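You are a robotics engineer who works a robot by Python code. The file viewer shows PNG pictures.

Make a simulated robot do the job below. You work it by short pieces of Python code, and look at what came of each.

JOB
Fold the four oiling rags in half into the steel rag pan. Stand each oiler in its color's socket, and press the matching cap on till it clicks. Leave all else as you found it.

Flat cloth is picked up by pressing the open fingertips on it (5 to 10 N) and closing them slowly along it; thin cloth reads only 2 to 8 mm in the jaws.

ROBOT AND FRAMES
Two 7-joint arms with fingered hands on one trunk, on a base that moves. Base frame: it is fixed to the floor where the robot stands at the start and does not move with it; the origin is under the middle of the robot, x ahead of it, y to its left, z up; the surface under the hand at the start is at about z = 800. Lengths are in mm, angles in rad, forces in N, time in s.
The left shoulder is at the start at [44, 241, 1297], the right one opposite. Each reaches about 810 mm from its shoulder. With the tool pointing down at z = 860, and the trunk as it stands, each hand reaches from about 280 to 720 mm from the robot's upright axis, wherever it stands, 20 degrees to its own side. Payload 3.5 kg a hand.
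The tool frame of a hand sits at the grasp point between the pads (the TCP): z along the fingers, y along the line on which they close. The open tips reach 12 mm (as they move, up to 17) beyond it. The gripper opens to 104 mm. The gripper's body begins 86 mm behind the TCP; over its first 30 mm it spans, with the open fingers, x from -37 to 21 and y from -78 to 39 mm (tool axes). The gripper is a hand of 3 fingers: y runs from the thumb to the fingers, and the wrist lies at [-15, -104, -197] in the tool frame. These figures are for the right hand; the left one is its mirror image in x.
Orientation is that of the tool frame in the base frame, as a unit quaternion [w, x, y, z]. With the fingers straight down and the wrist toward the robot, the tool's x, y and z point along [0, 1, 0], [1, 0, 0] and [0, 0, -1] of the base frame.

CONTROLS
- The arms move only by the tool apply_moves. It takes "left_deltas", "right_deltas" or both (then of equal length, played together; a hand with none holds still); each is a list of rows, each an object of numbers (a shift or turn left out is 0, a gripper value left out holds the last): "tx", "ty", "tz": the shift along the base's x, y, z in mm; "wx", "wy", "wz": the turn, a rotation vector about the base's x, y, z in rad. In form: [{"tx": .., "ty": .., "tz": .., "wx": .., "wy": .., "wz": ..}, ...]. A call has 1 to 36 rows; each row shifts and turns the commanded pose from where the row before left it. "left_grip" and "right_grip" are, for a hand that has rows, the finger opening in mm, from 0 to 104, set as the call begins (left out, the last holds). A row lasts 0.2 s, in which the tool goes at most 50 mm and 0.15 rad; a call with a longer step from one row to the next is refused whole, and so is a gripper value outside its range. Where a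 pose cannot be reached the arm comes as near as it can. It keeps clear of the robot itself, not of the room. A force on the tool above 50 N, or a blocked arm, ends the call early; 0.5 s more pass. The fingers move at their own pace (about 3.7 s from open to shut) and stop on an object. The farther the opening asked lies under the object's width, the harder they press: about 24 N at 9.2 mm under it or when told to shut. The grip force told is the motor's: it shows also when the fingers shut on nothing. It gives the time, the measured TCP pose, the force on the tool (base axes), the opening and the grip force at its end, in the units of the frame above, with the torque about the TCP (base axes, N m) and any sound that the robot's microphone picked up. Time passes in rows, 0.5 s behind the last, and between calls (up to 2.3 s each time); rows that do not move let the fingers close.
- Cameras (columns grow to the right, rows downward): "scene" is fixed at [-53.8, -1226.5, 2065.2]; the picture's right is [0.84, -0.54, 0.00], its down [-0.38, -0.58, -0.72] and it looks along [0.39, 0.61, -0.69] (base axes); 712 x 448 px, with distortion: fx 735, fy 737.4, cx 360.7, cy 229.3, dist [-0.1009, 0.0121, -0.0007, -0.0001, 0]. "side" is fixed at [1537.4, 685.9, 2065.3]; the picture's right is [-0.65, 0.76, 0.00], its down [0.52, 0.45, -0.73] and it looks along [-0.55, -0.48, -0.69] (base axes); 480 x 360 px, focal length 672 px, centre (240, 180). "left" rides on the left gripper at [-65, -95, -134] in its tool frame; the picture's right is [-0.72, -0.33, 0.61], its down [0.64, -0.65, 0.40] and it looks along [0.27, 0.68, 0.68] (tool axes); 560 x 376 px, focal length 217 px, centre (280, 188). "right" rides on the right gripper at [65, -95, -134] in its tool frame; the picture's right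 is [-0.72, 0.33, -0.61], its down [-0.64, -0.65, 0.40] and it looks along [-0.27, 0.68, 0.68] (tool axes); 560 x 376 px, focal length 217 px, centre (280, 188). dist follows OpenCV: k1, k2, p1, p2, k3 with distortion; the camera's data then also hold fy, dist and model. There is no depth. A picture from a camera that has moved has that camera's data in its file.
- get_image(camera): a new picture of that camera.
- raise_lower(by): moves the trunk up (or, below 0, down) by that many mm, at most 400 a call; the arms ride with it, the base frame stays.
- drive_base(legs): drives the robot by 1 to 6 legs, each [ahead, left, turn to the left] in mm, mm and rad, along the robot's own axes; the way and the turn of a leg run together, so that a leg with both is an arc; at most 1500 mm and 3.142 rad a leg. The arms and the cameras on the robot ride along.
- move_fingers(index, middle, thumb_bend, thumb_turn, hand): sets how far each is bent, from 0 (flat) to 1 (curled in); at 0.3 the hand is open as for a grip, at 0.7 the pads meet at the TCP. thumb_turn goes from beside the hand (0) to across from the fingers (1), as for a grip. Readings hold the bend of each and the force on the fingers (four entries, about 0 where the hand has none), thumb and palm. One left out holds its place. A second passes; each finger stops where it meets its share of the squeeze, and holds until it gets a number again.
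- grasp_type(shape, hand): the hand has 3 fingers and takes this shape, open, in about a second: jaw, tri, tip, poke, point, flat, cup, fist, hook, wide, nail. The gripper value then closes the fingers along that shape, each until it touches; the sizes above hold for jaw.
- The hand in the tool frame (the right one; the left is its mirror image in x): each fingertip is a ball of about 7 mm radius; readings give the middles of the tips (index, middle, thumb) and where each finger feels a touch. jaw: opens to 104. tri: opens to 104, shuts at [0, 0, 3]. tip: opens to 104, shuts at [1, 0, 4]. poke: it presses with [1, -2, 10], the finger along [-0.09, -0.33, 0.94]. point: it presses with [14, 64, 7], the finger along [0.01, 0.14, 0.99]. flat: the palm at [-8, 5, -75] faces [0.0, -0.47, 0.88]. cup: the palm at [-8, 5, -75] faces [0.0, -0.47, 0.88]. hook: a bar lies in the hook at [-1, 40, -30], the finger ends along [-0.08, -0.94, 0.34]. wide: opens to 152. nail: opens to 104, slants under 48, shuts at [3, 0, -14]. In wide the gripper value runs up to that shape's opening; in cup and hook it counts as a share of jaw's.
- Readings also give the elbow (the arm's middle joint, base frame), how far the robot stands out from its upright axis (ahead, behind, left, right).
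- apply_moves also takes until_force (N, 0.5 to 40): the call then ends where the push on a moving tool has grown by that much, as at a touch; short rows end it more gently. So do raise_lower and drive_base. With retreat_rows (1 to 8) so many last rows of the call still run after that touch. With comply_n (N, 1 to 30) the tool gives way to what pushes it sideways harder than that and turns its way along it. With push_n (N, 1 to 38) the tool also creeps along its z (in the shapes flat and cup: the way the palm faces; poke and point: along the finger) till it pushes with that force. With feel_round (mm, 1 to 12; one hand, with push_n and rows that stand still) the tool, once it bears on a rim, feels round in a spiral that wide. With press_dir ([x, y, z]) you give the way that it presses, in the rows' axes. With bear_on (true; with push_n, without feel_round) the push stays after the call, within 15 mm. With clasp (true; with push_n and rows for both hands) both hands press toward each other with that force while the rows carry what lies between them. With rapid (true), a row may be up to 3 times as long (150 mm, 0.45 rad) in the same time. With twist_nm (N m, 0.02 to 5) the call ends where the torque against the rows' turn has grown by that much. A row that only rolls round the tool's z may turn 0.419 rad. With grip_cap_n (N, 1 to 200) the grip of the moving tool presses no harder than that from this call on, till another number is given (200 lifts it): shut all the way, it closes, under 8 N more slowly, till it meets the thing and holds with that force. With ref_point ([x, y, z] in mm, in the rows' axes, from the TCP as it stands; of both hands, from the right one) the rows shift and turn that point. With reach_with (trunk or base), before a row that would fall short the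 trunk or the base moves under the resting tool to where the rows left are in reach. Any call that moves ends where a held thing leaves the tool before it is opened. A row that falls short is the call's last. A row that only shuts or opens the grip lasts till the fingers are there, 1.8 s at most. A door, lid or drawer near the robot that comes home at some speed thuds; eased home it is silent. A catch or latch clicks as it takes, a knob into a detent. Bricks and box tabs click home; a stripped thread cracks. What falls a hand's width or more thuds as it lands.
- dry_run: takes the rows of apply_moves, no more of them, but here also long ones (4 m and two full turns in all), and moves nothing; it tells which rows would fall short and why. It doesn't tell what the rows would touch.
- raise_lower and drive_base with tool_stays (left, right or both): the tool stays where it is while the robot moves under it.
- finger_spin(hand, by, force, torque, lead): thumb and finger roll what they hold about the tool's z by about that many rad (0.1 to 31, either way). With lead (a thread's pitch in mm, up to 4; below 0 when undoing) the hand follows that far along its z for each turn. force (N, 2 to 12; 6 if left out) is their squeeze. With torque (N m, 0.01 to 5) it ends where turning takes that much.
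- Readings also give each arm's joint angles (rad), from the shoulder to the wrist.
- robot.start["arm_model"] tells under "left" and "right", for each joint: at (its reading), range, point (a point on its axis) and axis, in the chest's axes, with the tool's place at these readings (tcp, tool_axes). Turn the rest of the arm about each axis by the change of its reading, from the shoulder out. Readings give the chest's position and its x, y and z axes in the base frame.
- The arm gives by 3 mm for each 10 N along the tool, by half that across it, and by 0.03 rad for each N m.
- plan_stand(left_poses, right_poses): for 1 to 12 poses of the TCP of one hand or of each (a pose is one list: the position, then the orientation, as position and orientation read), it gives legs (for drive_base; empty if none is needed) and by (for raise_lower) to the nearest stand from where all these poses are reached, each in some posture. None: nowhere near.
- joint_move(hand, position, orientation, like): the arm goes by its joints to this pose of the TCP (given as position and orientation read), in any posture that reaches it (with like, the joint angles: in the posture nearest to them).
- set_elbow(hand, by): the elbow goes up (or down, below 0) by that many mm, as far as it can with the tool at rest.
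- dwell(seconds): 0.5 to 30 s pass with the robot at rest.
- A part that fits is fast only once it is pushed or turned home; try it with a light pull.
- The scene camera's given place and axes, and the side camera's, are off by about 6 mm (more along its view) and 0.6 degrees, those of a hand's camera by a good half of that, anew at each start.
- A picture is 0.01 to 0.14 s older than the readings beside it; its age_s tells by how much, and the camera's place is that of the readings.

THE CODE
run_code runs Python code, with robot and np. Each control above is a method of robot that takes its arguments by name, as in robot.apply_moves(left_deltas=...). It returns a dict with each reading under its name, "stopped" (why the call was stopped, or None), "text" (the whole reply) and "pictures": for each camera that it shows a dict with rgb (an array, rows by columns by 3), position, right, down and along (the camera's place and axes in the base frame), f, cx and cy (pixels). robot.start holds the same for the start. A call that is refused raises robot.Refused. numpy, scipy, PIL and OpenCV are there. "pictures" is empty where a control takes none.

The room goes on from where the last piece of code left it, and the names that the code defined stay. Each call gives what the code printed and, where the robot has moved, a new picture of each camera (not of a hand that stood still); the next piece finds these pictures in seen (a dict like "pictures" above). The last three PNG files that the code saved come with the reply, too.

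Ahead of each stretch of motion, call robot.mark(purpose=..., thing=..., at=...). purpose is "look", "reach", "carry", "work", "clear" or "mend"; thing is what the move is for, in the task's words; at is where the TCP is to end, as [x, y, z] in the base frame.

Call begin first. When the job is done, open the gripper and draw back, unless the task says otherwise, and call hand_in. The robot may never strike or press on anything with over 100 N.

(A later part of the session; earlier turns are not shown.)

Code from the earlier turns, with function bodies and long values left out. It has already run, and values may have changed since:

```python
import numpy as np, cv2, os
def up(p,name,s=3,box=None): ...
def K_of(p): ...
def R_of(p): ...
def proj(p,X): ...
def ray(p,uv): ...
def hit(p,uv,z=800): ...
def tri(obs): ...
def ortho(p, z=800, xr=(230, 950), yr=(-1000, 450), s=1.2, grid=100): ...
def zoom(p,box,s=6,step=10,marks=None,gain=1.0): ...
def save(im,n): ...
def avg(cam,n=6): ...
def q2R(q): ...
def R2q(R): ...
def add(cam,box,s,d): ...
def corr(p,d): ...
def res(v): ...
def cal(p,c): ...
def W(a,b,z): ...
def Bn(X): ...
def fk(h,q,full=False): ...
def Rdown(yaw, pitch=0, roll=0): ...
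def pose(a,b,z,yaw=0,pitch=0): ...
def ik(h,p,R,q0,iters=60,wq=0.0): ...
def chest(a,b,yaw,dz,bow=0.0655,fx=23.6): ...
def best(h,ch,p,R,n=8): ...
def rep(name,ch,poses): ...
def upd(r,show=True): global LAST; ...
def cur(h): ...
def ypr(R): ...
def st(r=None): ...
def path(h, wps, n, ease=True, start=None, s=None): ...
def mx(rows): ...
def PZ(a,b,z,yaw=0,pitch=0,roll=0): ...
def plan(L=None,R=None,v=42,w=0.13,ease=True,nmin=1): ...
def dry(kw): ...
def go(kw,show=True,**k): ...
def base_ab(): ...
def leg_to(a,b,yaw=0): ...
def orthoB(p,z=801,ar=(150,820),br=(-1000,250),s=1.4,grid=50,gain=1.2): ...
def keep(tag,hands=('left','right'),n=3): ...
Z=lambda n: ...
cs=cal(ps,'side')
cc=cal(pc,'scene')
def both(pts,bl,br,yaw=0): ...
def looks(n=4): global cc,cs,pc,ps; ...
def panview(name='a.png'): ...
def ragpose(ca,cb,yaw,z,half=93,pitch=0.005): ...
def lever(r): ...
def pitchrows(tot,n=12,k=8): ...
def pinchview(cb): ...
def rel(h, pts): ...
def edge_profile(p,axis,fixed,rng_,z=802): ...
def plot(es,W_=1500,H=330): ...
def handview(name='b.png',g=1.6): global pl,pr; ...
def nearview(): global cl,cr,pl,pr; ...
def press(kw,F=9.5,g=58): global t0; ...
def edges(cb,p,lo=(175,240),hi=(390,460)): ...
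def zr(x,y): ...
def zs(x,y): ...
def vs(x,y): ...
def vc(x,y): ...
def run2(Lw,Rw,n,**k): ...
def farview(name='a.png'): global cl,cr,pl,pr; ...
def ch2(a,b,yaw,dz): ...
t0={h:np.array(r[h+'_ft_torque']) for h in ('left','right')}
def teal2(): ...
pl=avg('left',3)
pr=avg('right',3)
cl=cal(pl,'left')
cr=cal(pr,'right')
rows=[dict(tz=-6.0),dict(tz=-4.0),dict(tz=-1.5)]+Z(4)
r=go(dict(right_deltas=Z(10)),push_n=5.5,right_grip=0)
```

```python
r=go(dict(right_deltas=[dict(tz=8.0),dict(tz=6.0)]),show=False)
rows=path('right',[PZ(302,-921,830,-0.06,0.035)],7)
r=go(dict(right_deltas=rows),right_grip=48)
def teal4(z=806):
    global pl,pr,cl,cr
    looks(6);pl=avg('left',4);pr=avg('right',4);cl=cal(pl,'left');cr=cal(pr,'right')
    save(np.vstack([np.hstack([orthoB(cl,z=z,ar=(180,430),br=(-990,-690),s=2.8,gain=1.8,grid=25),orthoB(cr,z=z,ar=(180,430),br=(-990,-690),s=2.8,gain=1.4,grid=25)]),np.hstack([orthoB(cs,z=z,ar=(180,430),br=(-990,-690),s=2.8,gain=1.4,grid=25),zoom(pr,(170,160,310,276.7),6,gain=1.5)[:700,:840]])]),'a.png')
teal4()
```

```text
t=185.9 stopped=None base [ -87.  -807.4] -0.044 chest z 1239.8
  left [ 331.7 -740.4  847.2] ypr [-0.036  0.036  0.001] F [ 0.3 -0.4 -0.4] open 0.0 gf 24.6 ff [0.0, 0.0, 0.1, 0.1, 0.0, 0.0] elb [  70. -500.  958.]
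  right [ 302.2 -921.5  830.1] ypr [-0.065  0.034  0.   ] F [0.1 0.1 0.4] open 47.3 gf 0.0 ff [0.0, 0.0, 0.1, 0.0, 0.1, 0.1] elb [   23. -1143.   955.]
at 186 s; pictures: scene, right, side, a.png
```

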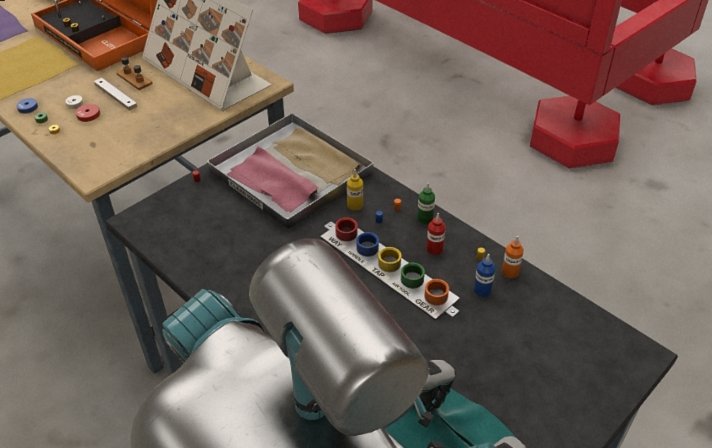

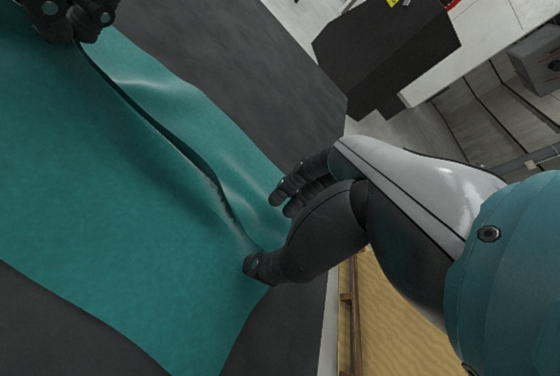

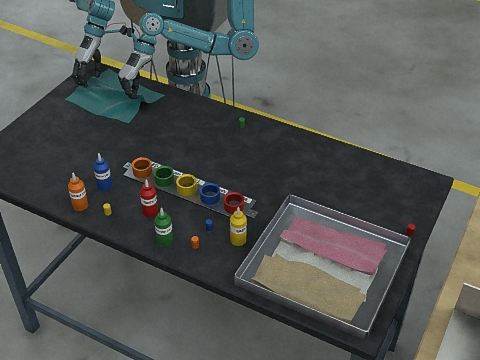

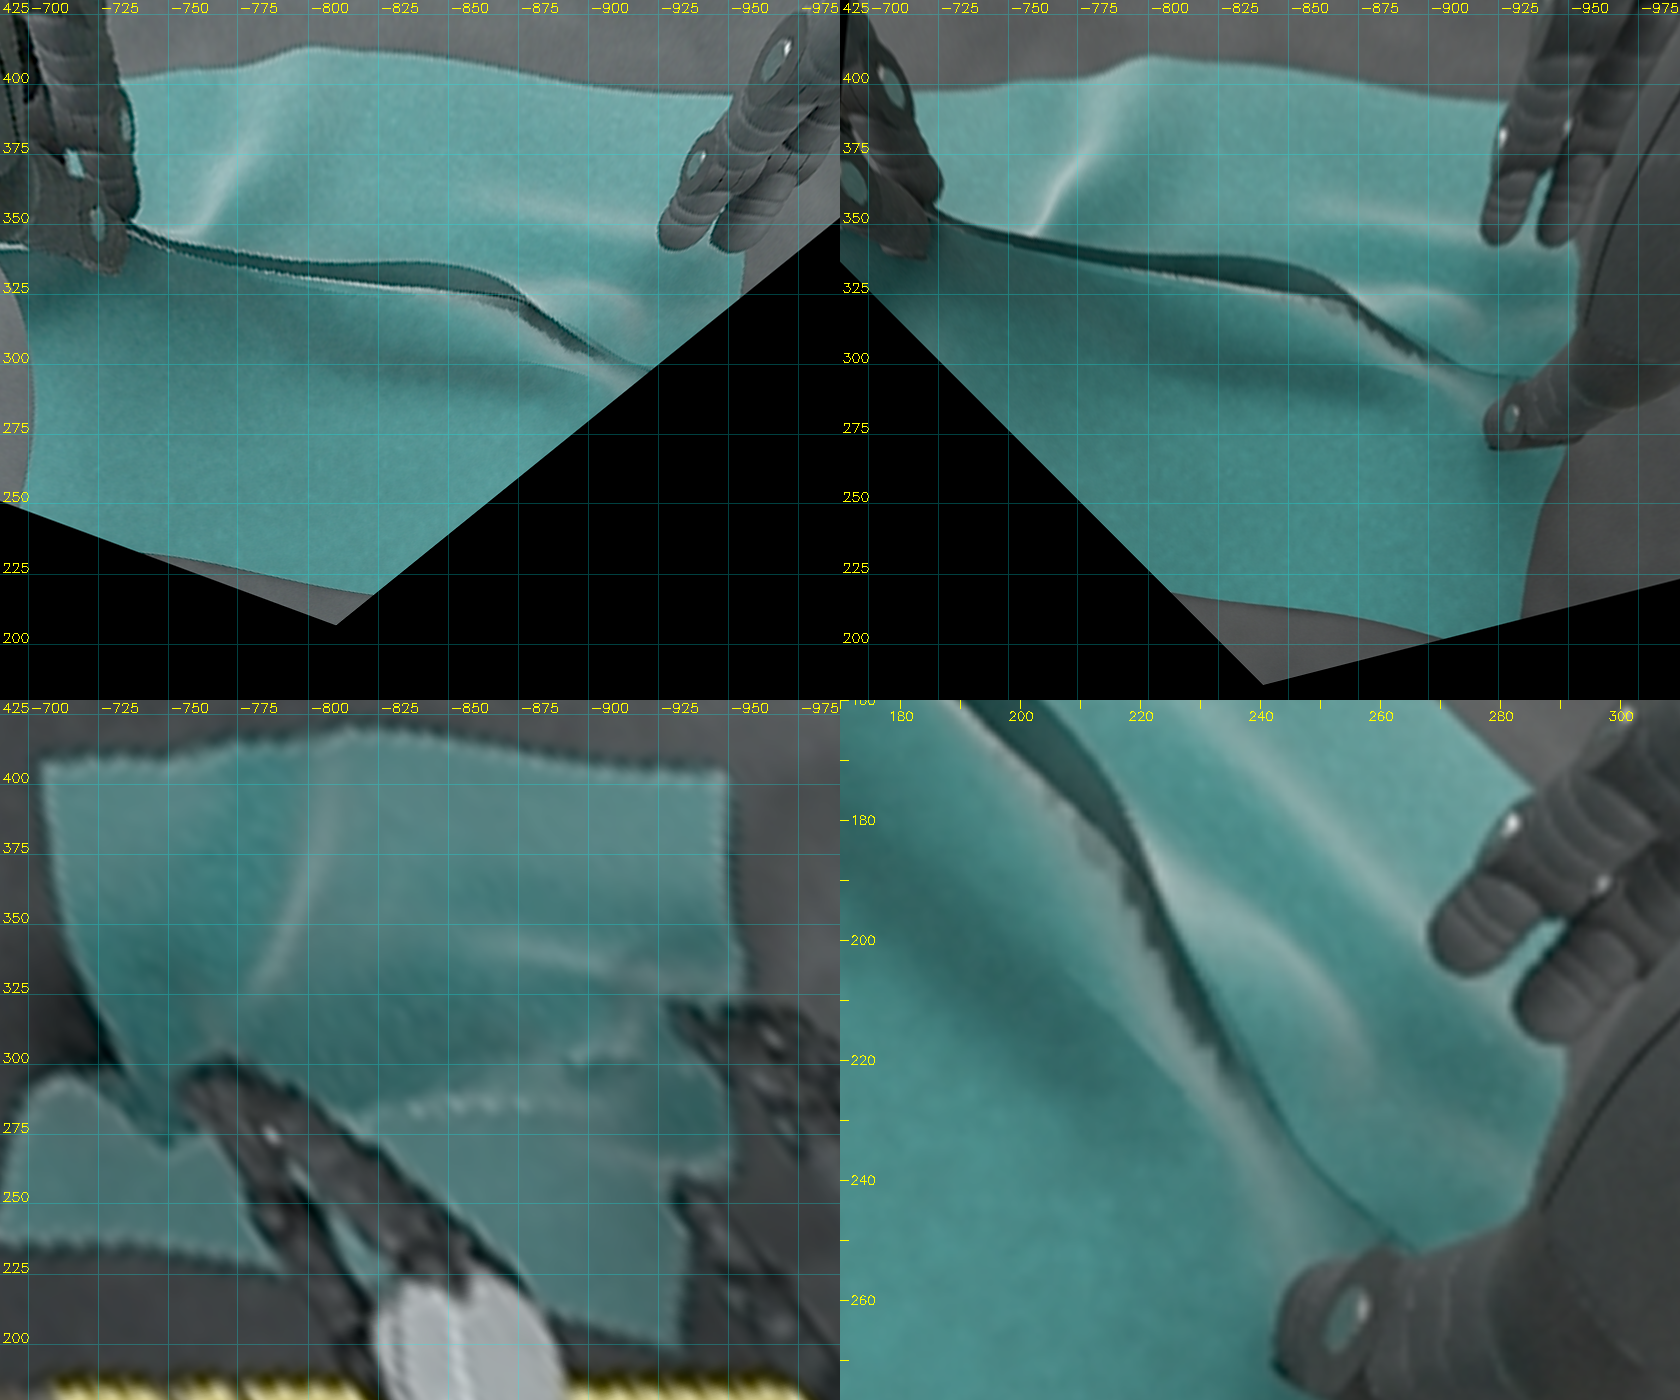

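```python
t0['right']=np.array(r['right_ft_torque'])
d=W(-6,0,0)
rows=[dict(tx=float(d[0]*.6),ty=float(d[1]*.6),tz=-5.0),dict(tx=float(d[0]*.4),ty=float(d[1]*.4),tz=-6.0),dict(tz=-4.0),dict(tz=-1.5)]+Z(3)
r=go(dict(right_deltas=rows),push_n=5); lever(r)
teal4()
```

```text
t=187.8 stopped=None base [ -87.  -807.4] -0.044 chest z 1239.8
  left [ 331.5 -740.3  847.2] ypr [-0.036  0.036  0.001] F [ 0.3 -0.4 -0.6] open 0.0 gf 23.9 ff [0.1, 0.0, 0.1, 0.1, 0.0, 0.0] elb [  70. -500.  958.]
  right [ 296.2 -920.8  812.6] ypr [-0.065  0.034  0.   ] F [-0.1 -0.3  3.7] open 48.0 gf 0.1 ff [0.0, 0.0, 0.0, 0.0, 0.0, 0.1] elb [   13. -1144.   953.]
left load at a 43 b 42 [[-5.9, -0.4, 3.1], [11.0, -5.2, 2.0], [-2.3, -12.9, 1.8]]
right load at a -27 b -11 [[6.3, 31.0, 3.8], [-12.5, 31.9, 4.5], [-0.8, -32.3, 1.5]]
at 188 s; pictures: scene, right, side, a.png
```

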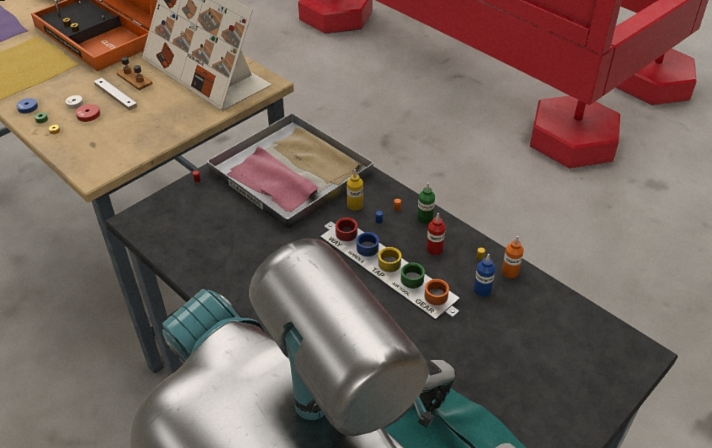

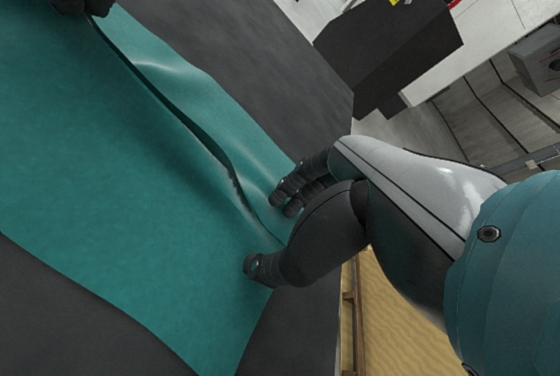

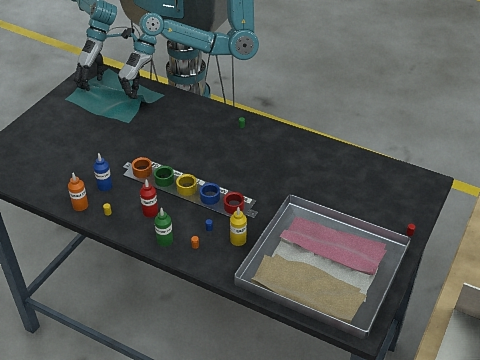

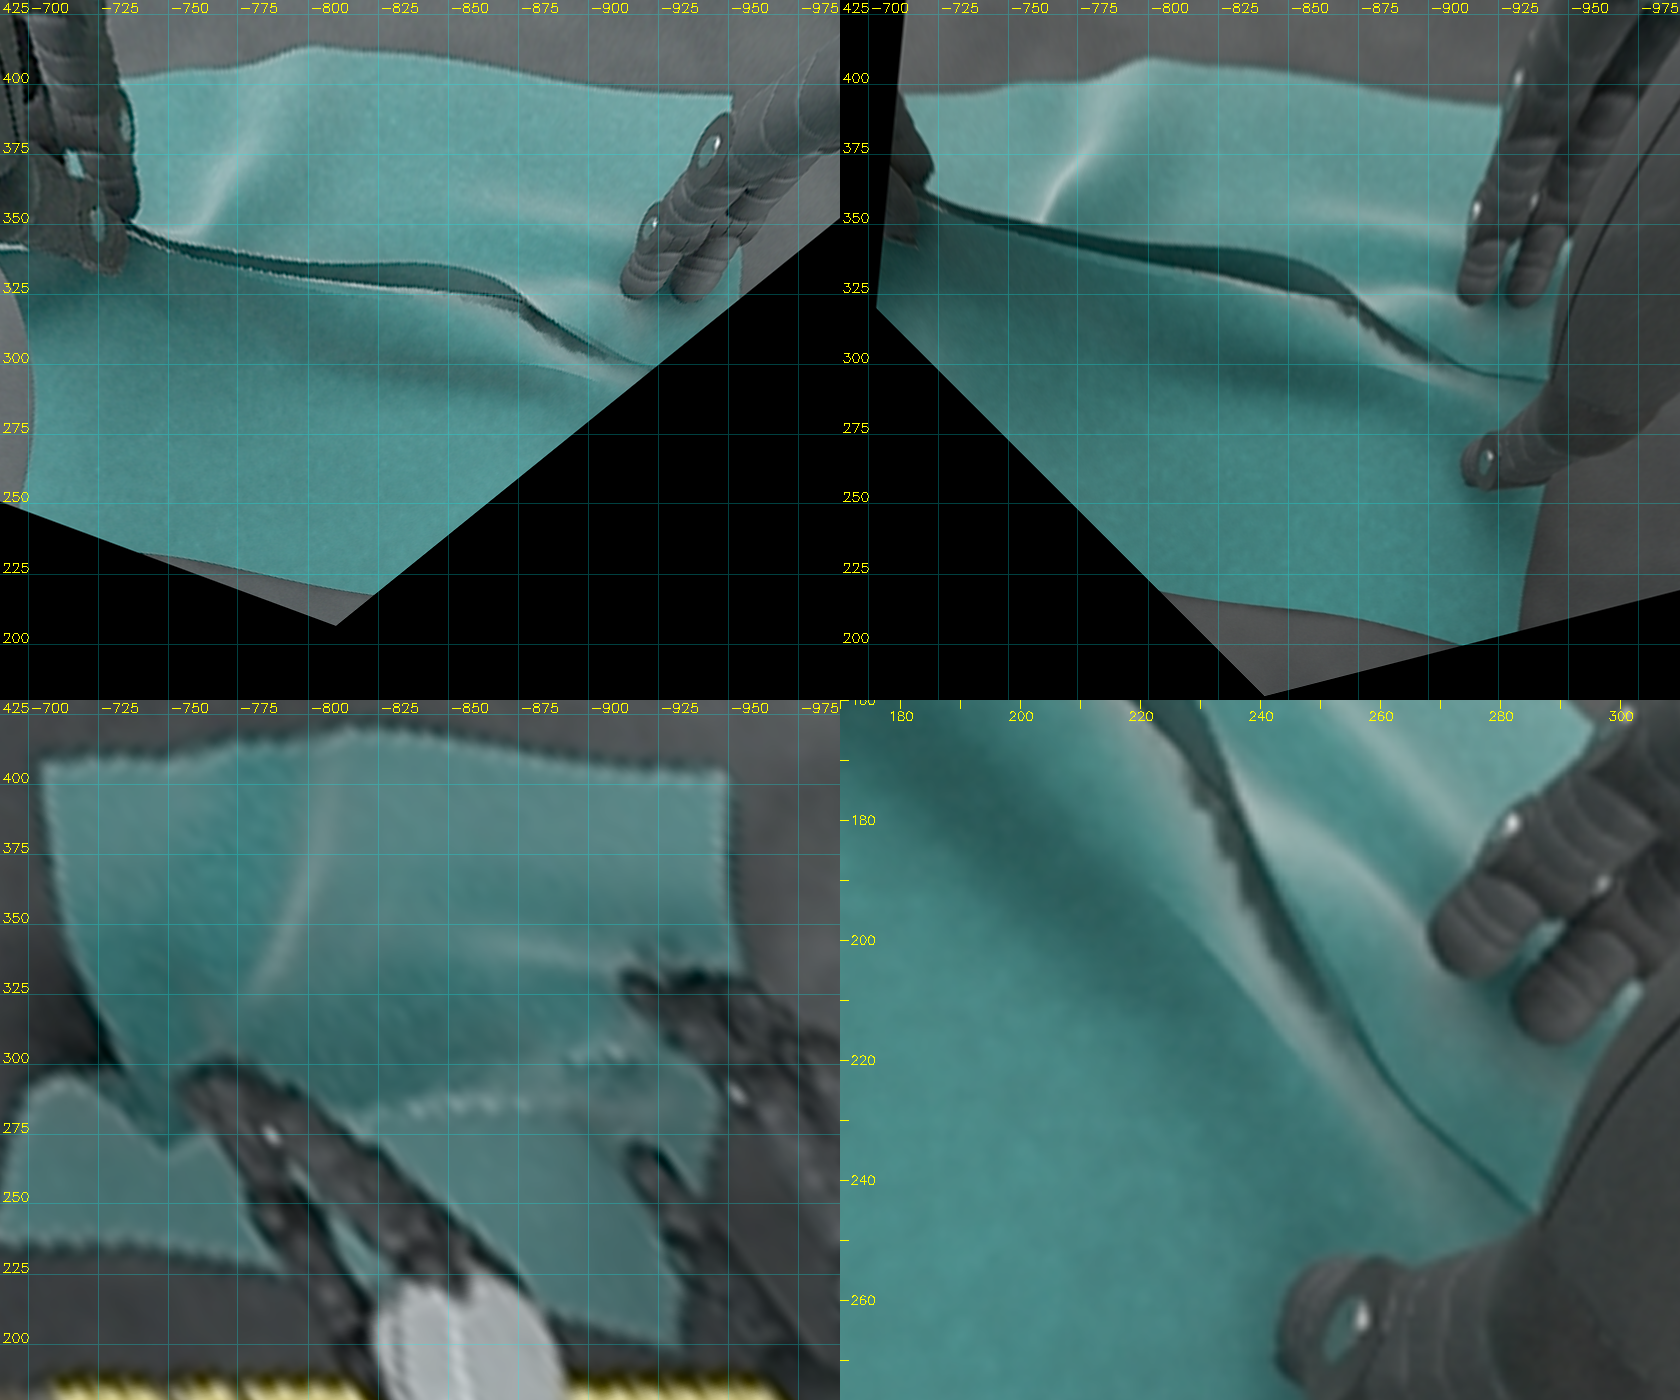

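```python
rows=pitchrows(0.016,11,8)
d=W(2.0,0,0)
for i in range(7): rows[i].update(tx=float(d[0]),ty=float(d[1]))
r=go(dict(right_deltas=rows),push_n=5.5,right_grip=0); lever(r)
teal4()
```

```text
t=190.5 stopped=None base [ -87.  -807.4] -0.044 chest z 1239.8
  left [ 331.5 -740.3  847.3] ypr [-0.036  0.036  0.001] F [ 0.1 -0.2 -0.6] open 0.0 gf 23.7 ff [0.0, 0.0, 0.0, 0.0, 0.0, 0.0] elb [  70. -500.  958.]
  right [ 310.2 -921.2  812.1] ypr [-0.062  0.046  0.002] F [-0.6  0.   1.9] open 2.2 gf 24.2 ff [0.0, 0.0, 0.0, 0.1, 0.0, 0.0] elb [   21. -1142.   954.]
left load at a -18 b 72 [[-5.9, -0.4, 3.1], [11.0, -5.2, 2.0], [-2.3, -12.9, 1.8]]
right load at a -51 b 12 [[4.6, -5.0, 0.6], [-10.1, -7.5, 0.2], [0.4, -18.2, 1.5]]
at 191 s; pictures: scene, right, side, a.png
```

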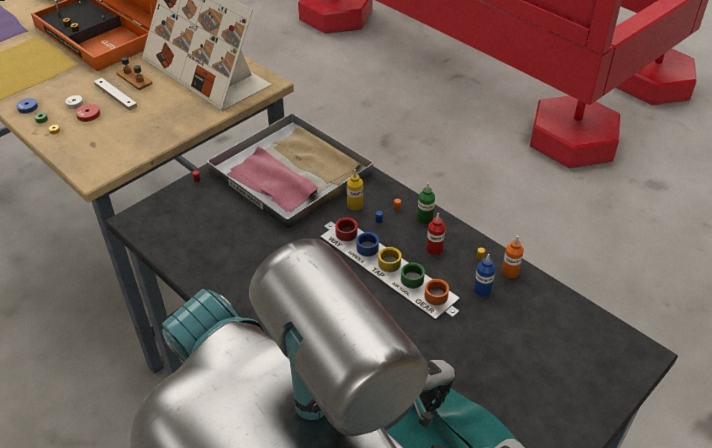

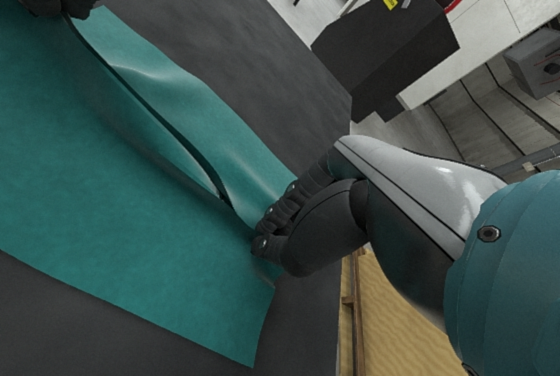

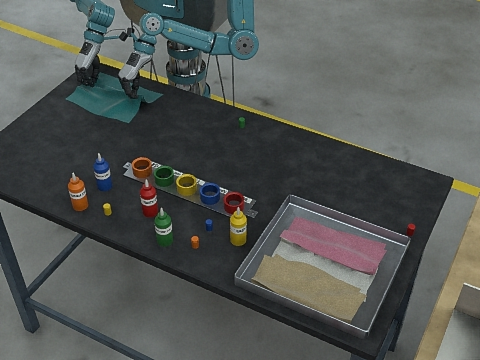

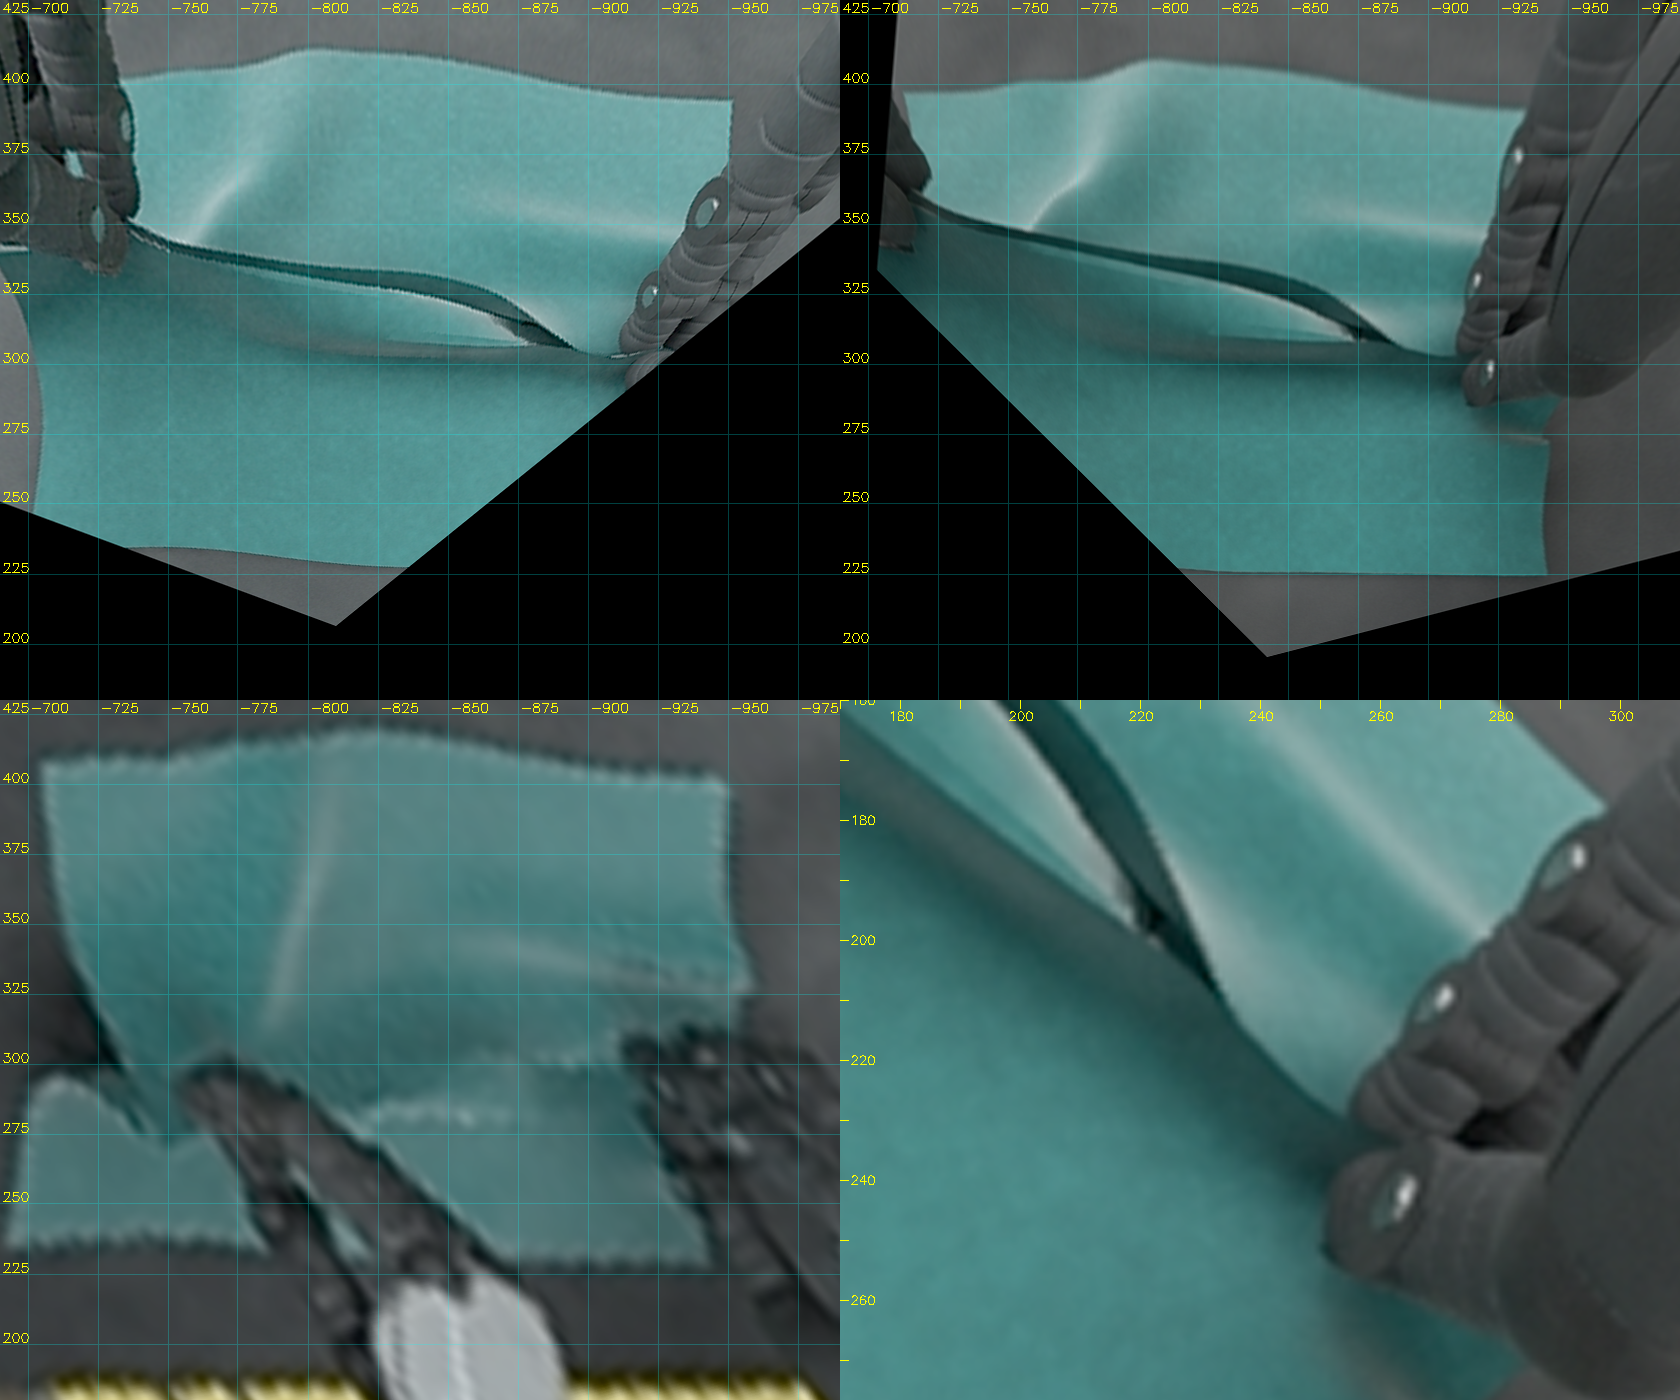

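```python
robot.mark(purpose='carry',thing='teal oiling rag',at=list(W(660,-68,842)))
rows=path('right',[PZ(315,-921,847,-0.06,0.046)],5)
r=go(dict(right_deltas=rows)); print(r['right_fingertips'])
teal4()
```

```text
t=192.0 stopped=None base [ -87.  -807.4] -0.044 chest z 1239.8
  left [ 331.6 -740.4  847.3] ypr [-0.036  0.036  0.001] F [ 0.1 -0.4 -0.6] open 0.0 gf 24.2 ff [0.0, 0.0, 0.1, 0.0, 0.0, 0.1] elb [  70. -500.  958.]
  right [ 314.6 -921.5  846.8] ypr [-0.063  0.047  0.001] F [0.5 0.5 0.3] open 0.7 gf 24.2 ff [0.0, 0.0, 0.0, 0.0, 0.0, 0.0] elb [   33. -1138.   956.]
[[5.6, -3.8, 2.4], [-10.2, -6.3, -0.5], [0.5, -16.8, 1.3]]
at 192 s; pictures: scene, right, side, a.png
```

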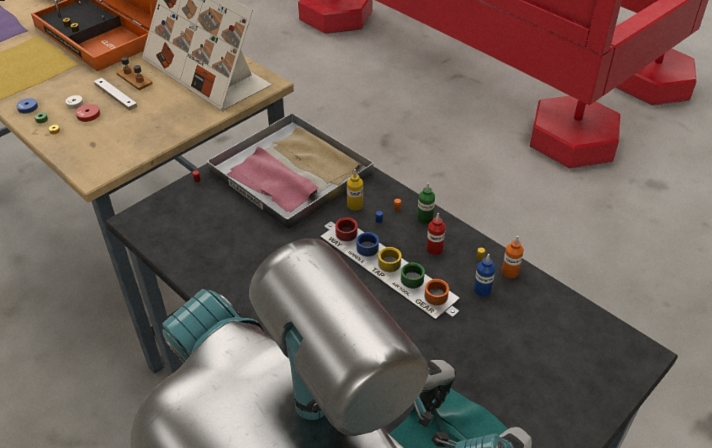

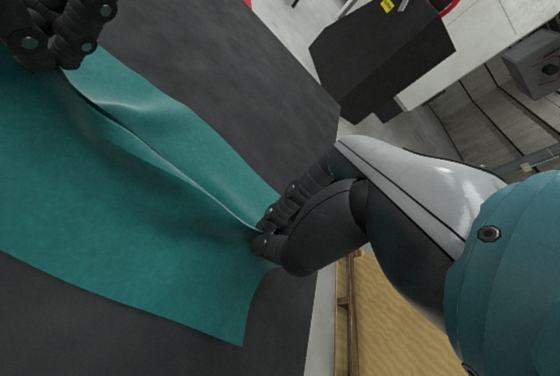

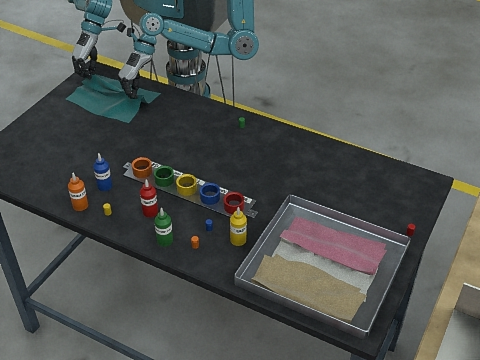

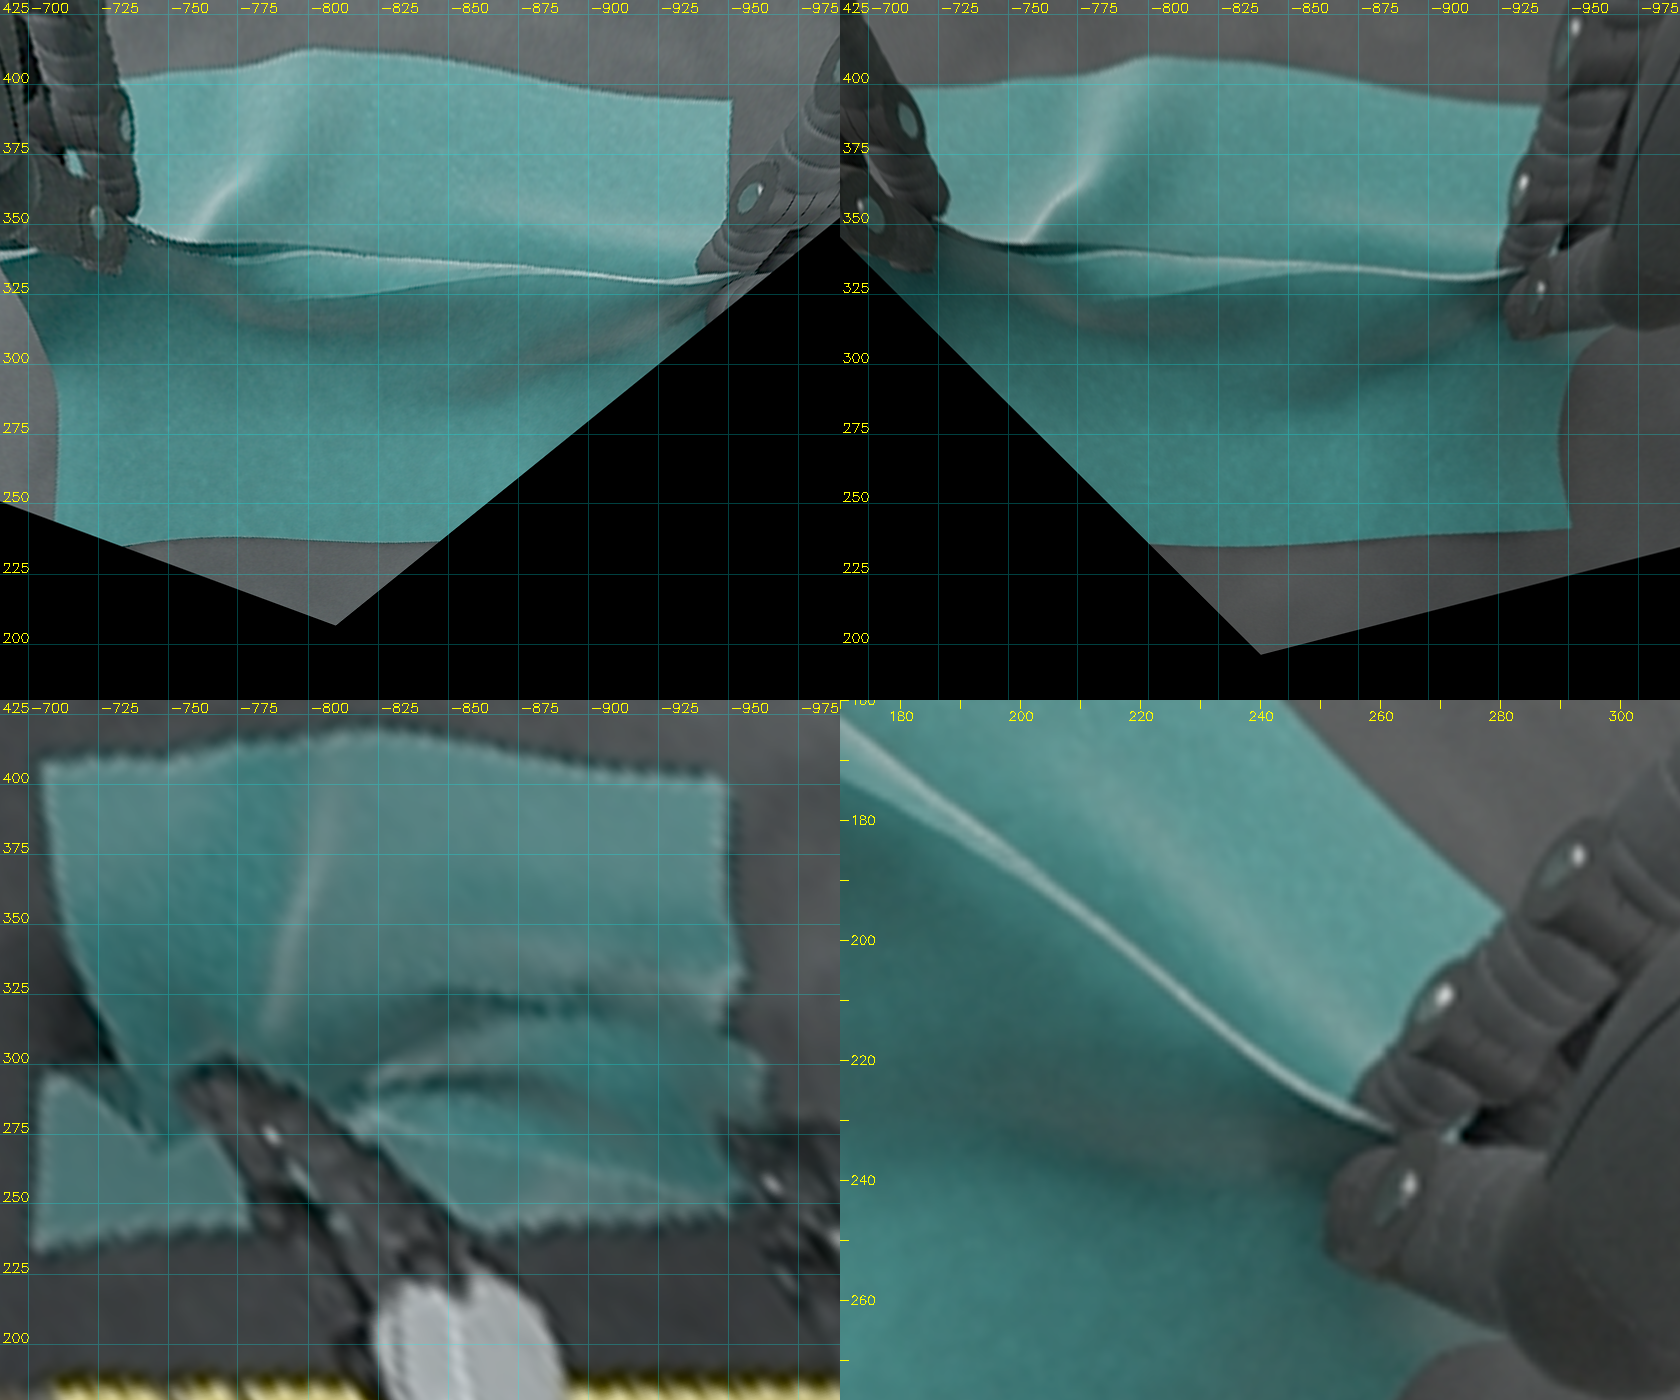

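```python
robot.mark(purpose='mend',thing='teal oiling rag',at=list(W(305,-921,813)))
r=go(dict(right_deltas=path('right',[PZ(306,-920,828,-0.06,0.03)],3)),show=False)
rows=Z(2)+path('right',[PZ(306,-920,842,-0.06,0.012)],6)
r=go(dict(right_deltas=rows),right_grip=50)
teal4()
```

```text
t=196.0 stopped=None base [ -87.  -807.4] -0.044 chest z 1239.8
  left [ 331.7 -740.4  847.2] ypr [-0.036  0.036  0.001] F [ 0.7 -0.3 -0.6] open 0.0 gf 24.3 ff [0.0, 0.0, 0.0, 0.0, 0.0, 0.0] elb [  70. -500.  958.]
  right [ 306.  -919.7  842.4] ypr [-0.052  0.012  0.002] F [0.5 0.3 0.3] open 50.2 gf 0.1 ff [0.1, 0.1, 0.0, 0.0, 0.0, 0.0] elb [   30. -1136.   955.]
at 196 s; pictures: scene, right, side, a.png
```

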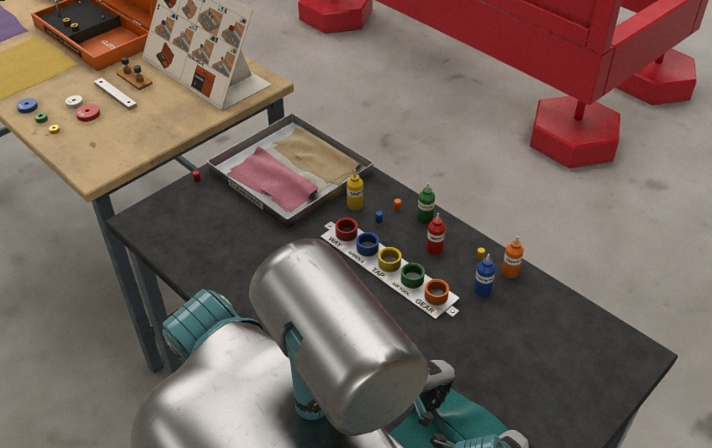

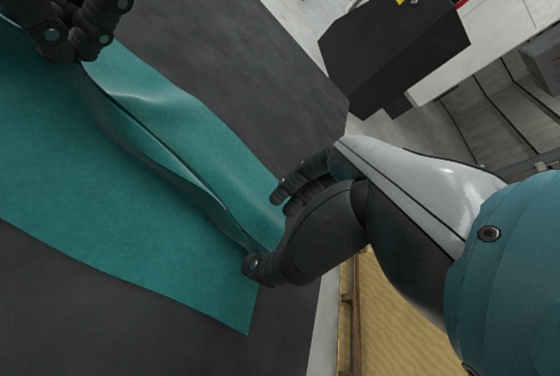

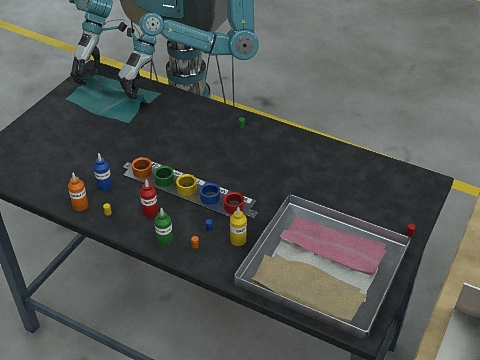

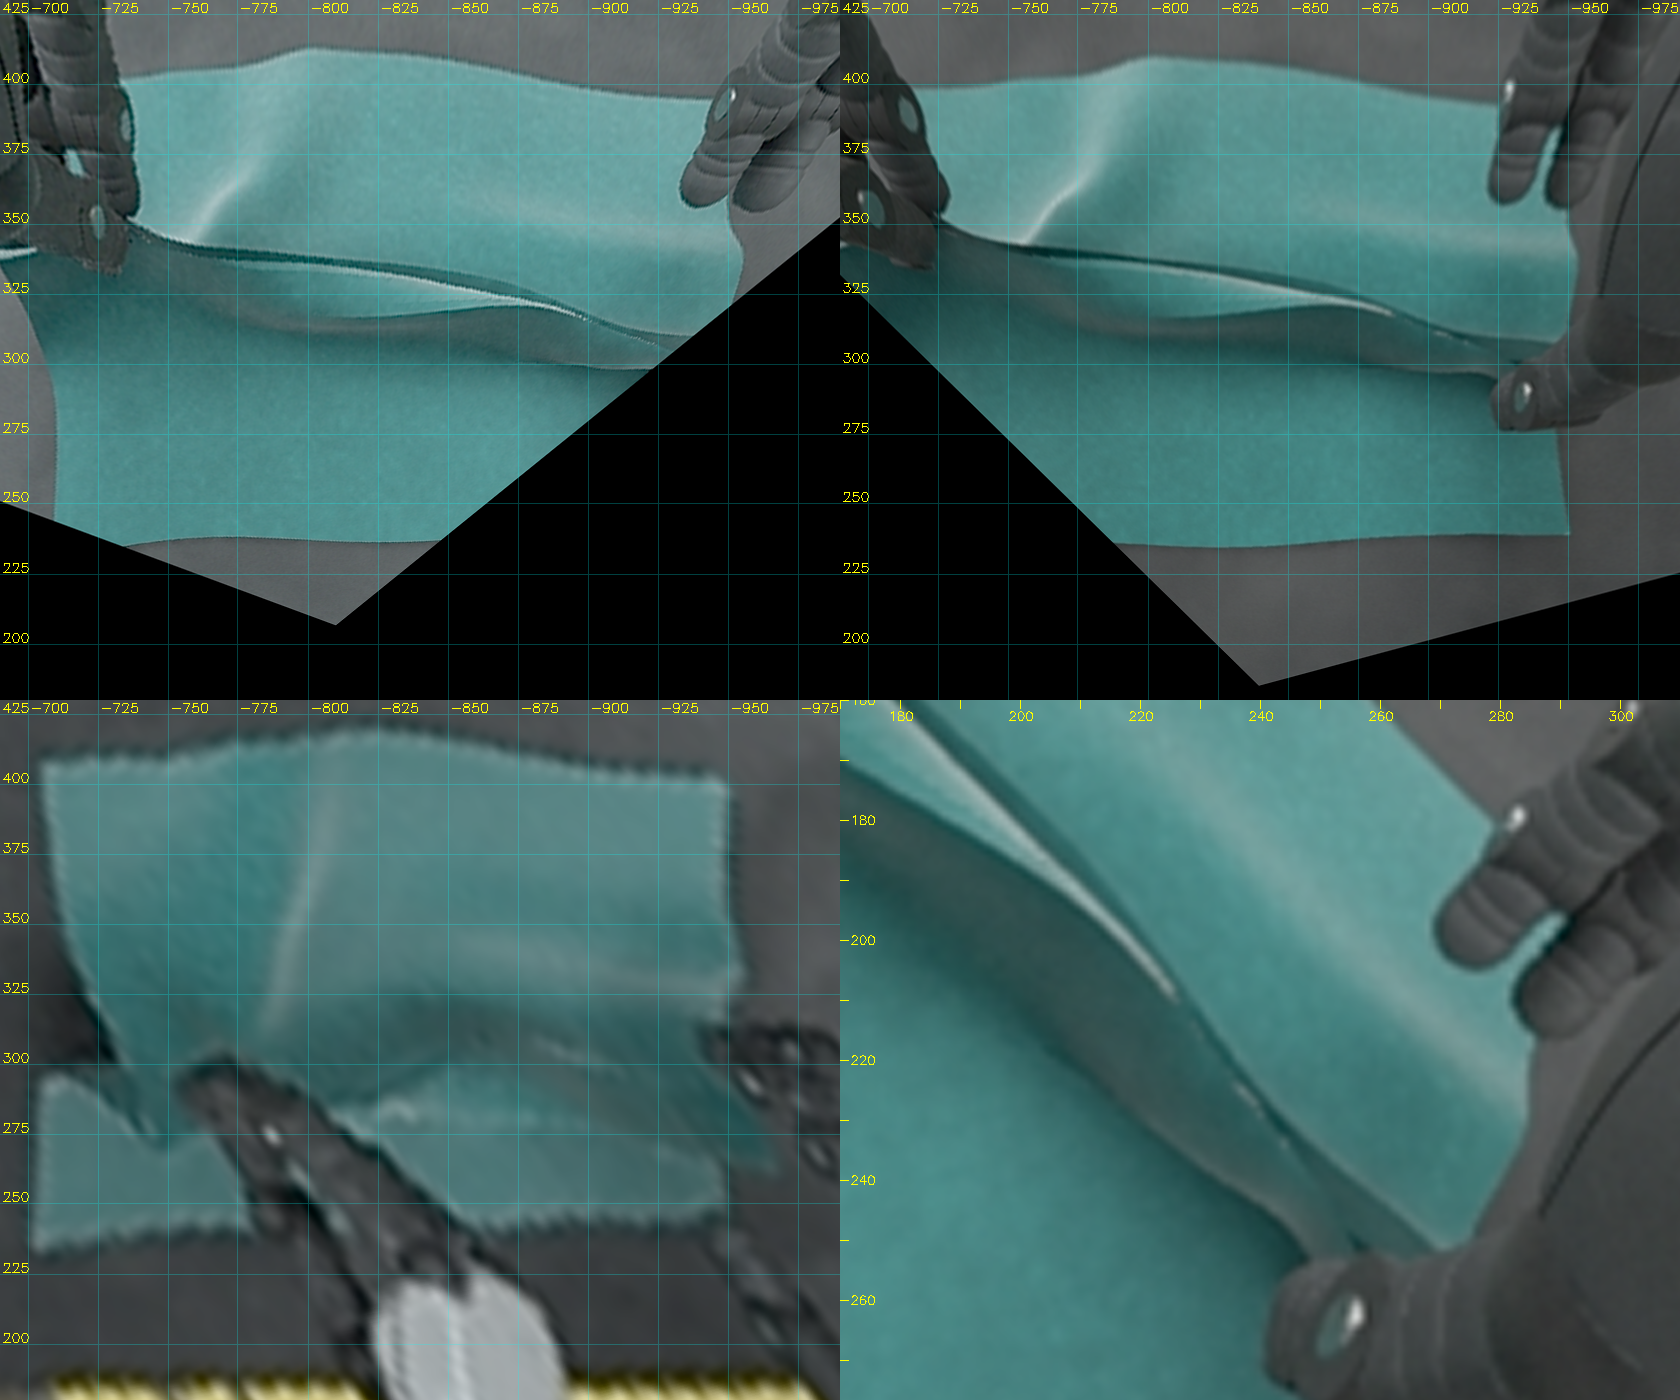

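```python
rows=path('right',[PZ(297,-919,836,-0.06,0.012),PZ(295.5,-919,813.8,-0.06,0.012)],5)
r=go(dict(right_deltas=rows))
teal4(); import shutil; shutil.copy('a.png','b.png')
```

```text
t=197.4 stopped=None base [ -87.  -807.4] -0.044 chest z 1239.8
  left [ 331.7 -740.4  847.2] ypr [-0.036  0.036  0.001] F [ 0.6 -0.2 -0.5] open 0.0 gf 24.3 ff [0.0, 0.1, 0.0, 0.0, 0.0, 0.1] elb [  70. -500.  958.]
  right [ 295.  -919.3  813.3] ypr [-0.062  0.01   0.001] F [0.1 0.1 1. ] open 50.2 gf 0.1 ff [0.1, 0.0, 0.0, 0.0, 0.0, 0.0] elb [   16. -1141.   953.]
at 197 s; pictures: scene, right, side, a.png, b.png
```

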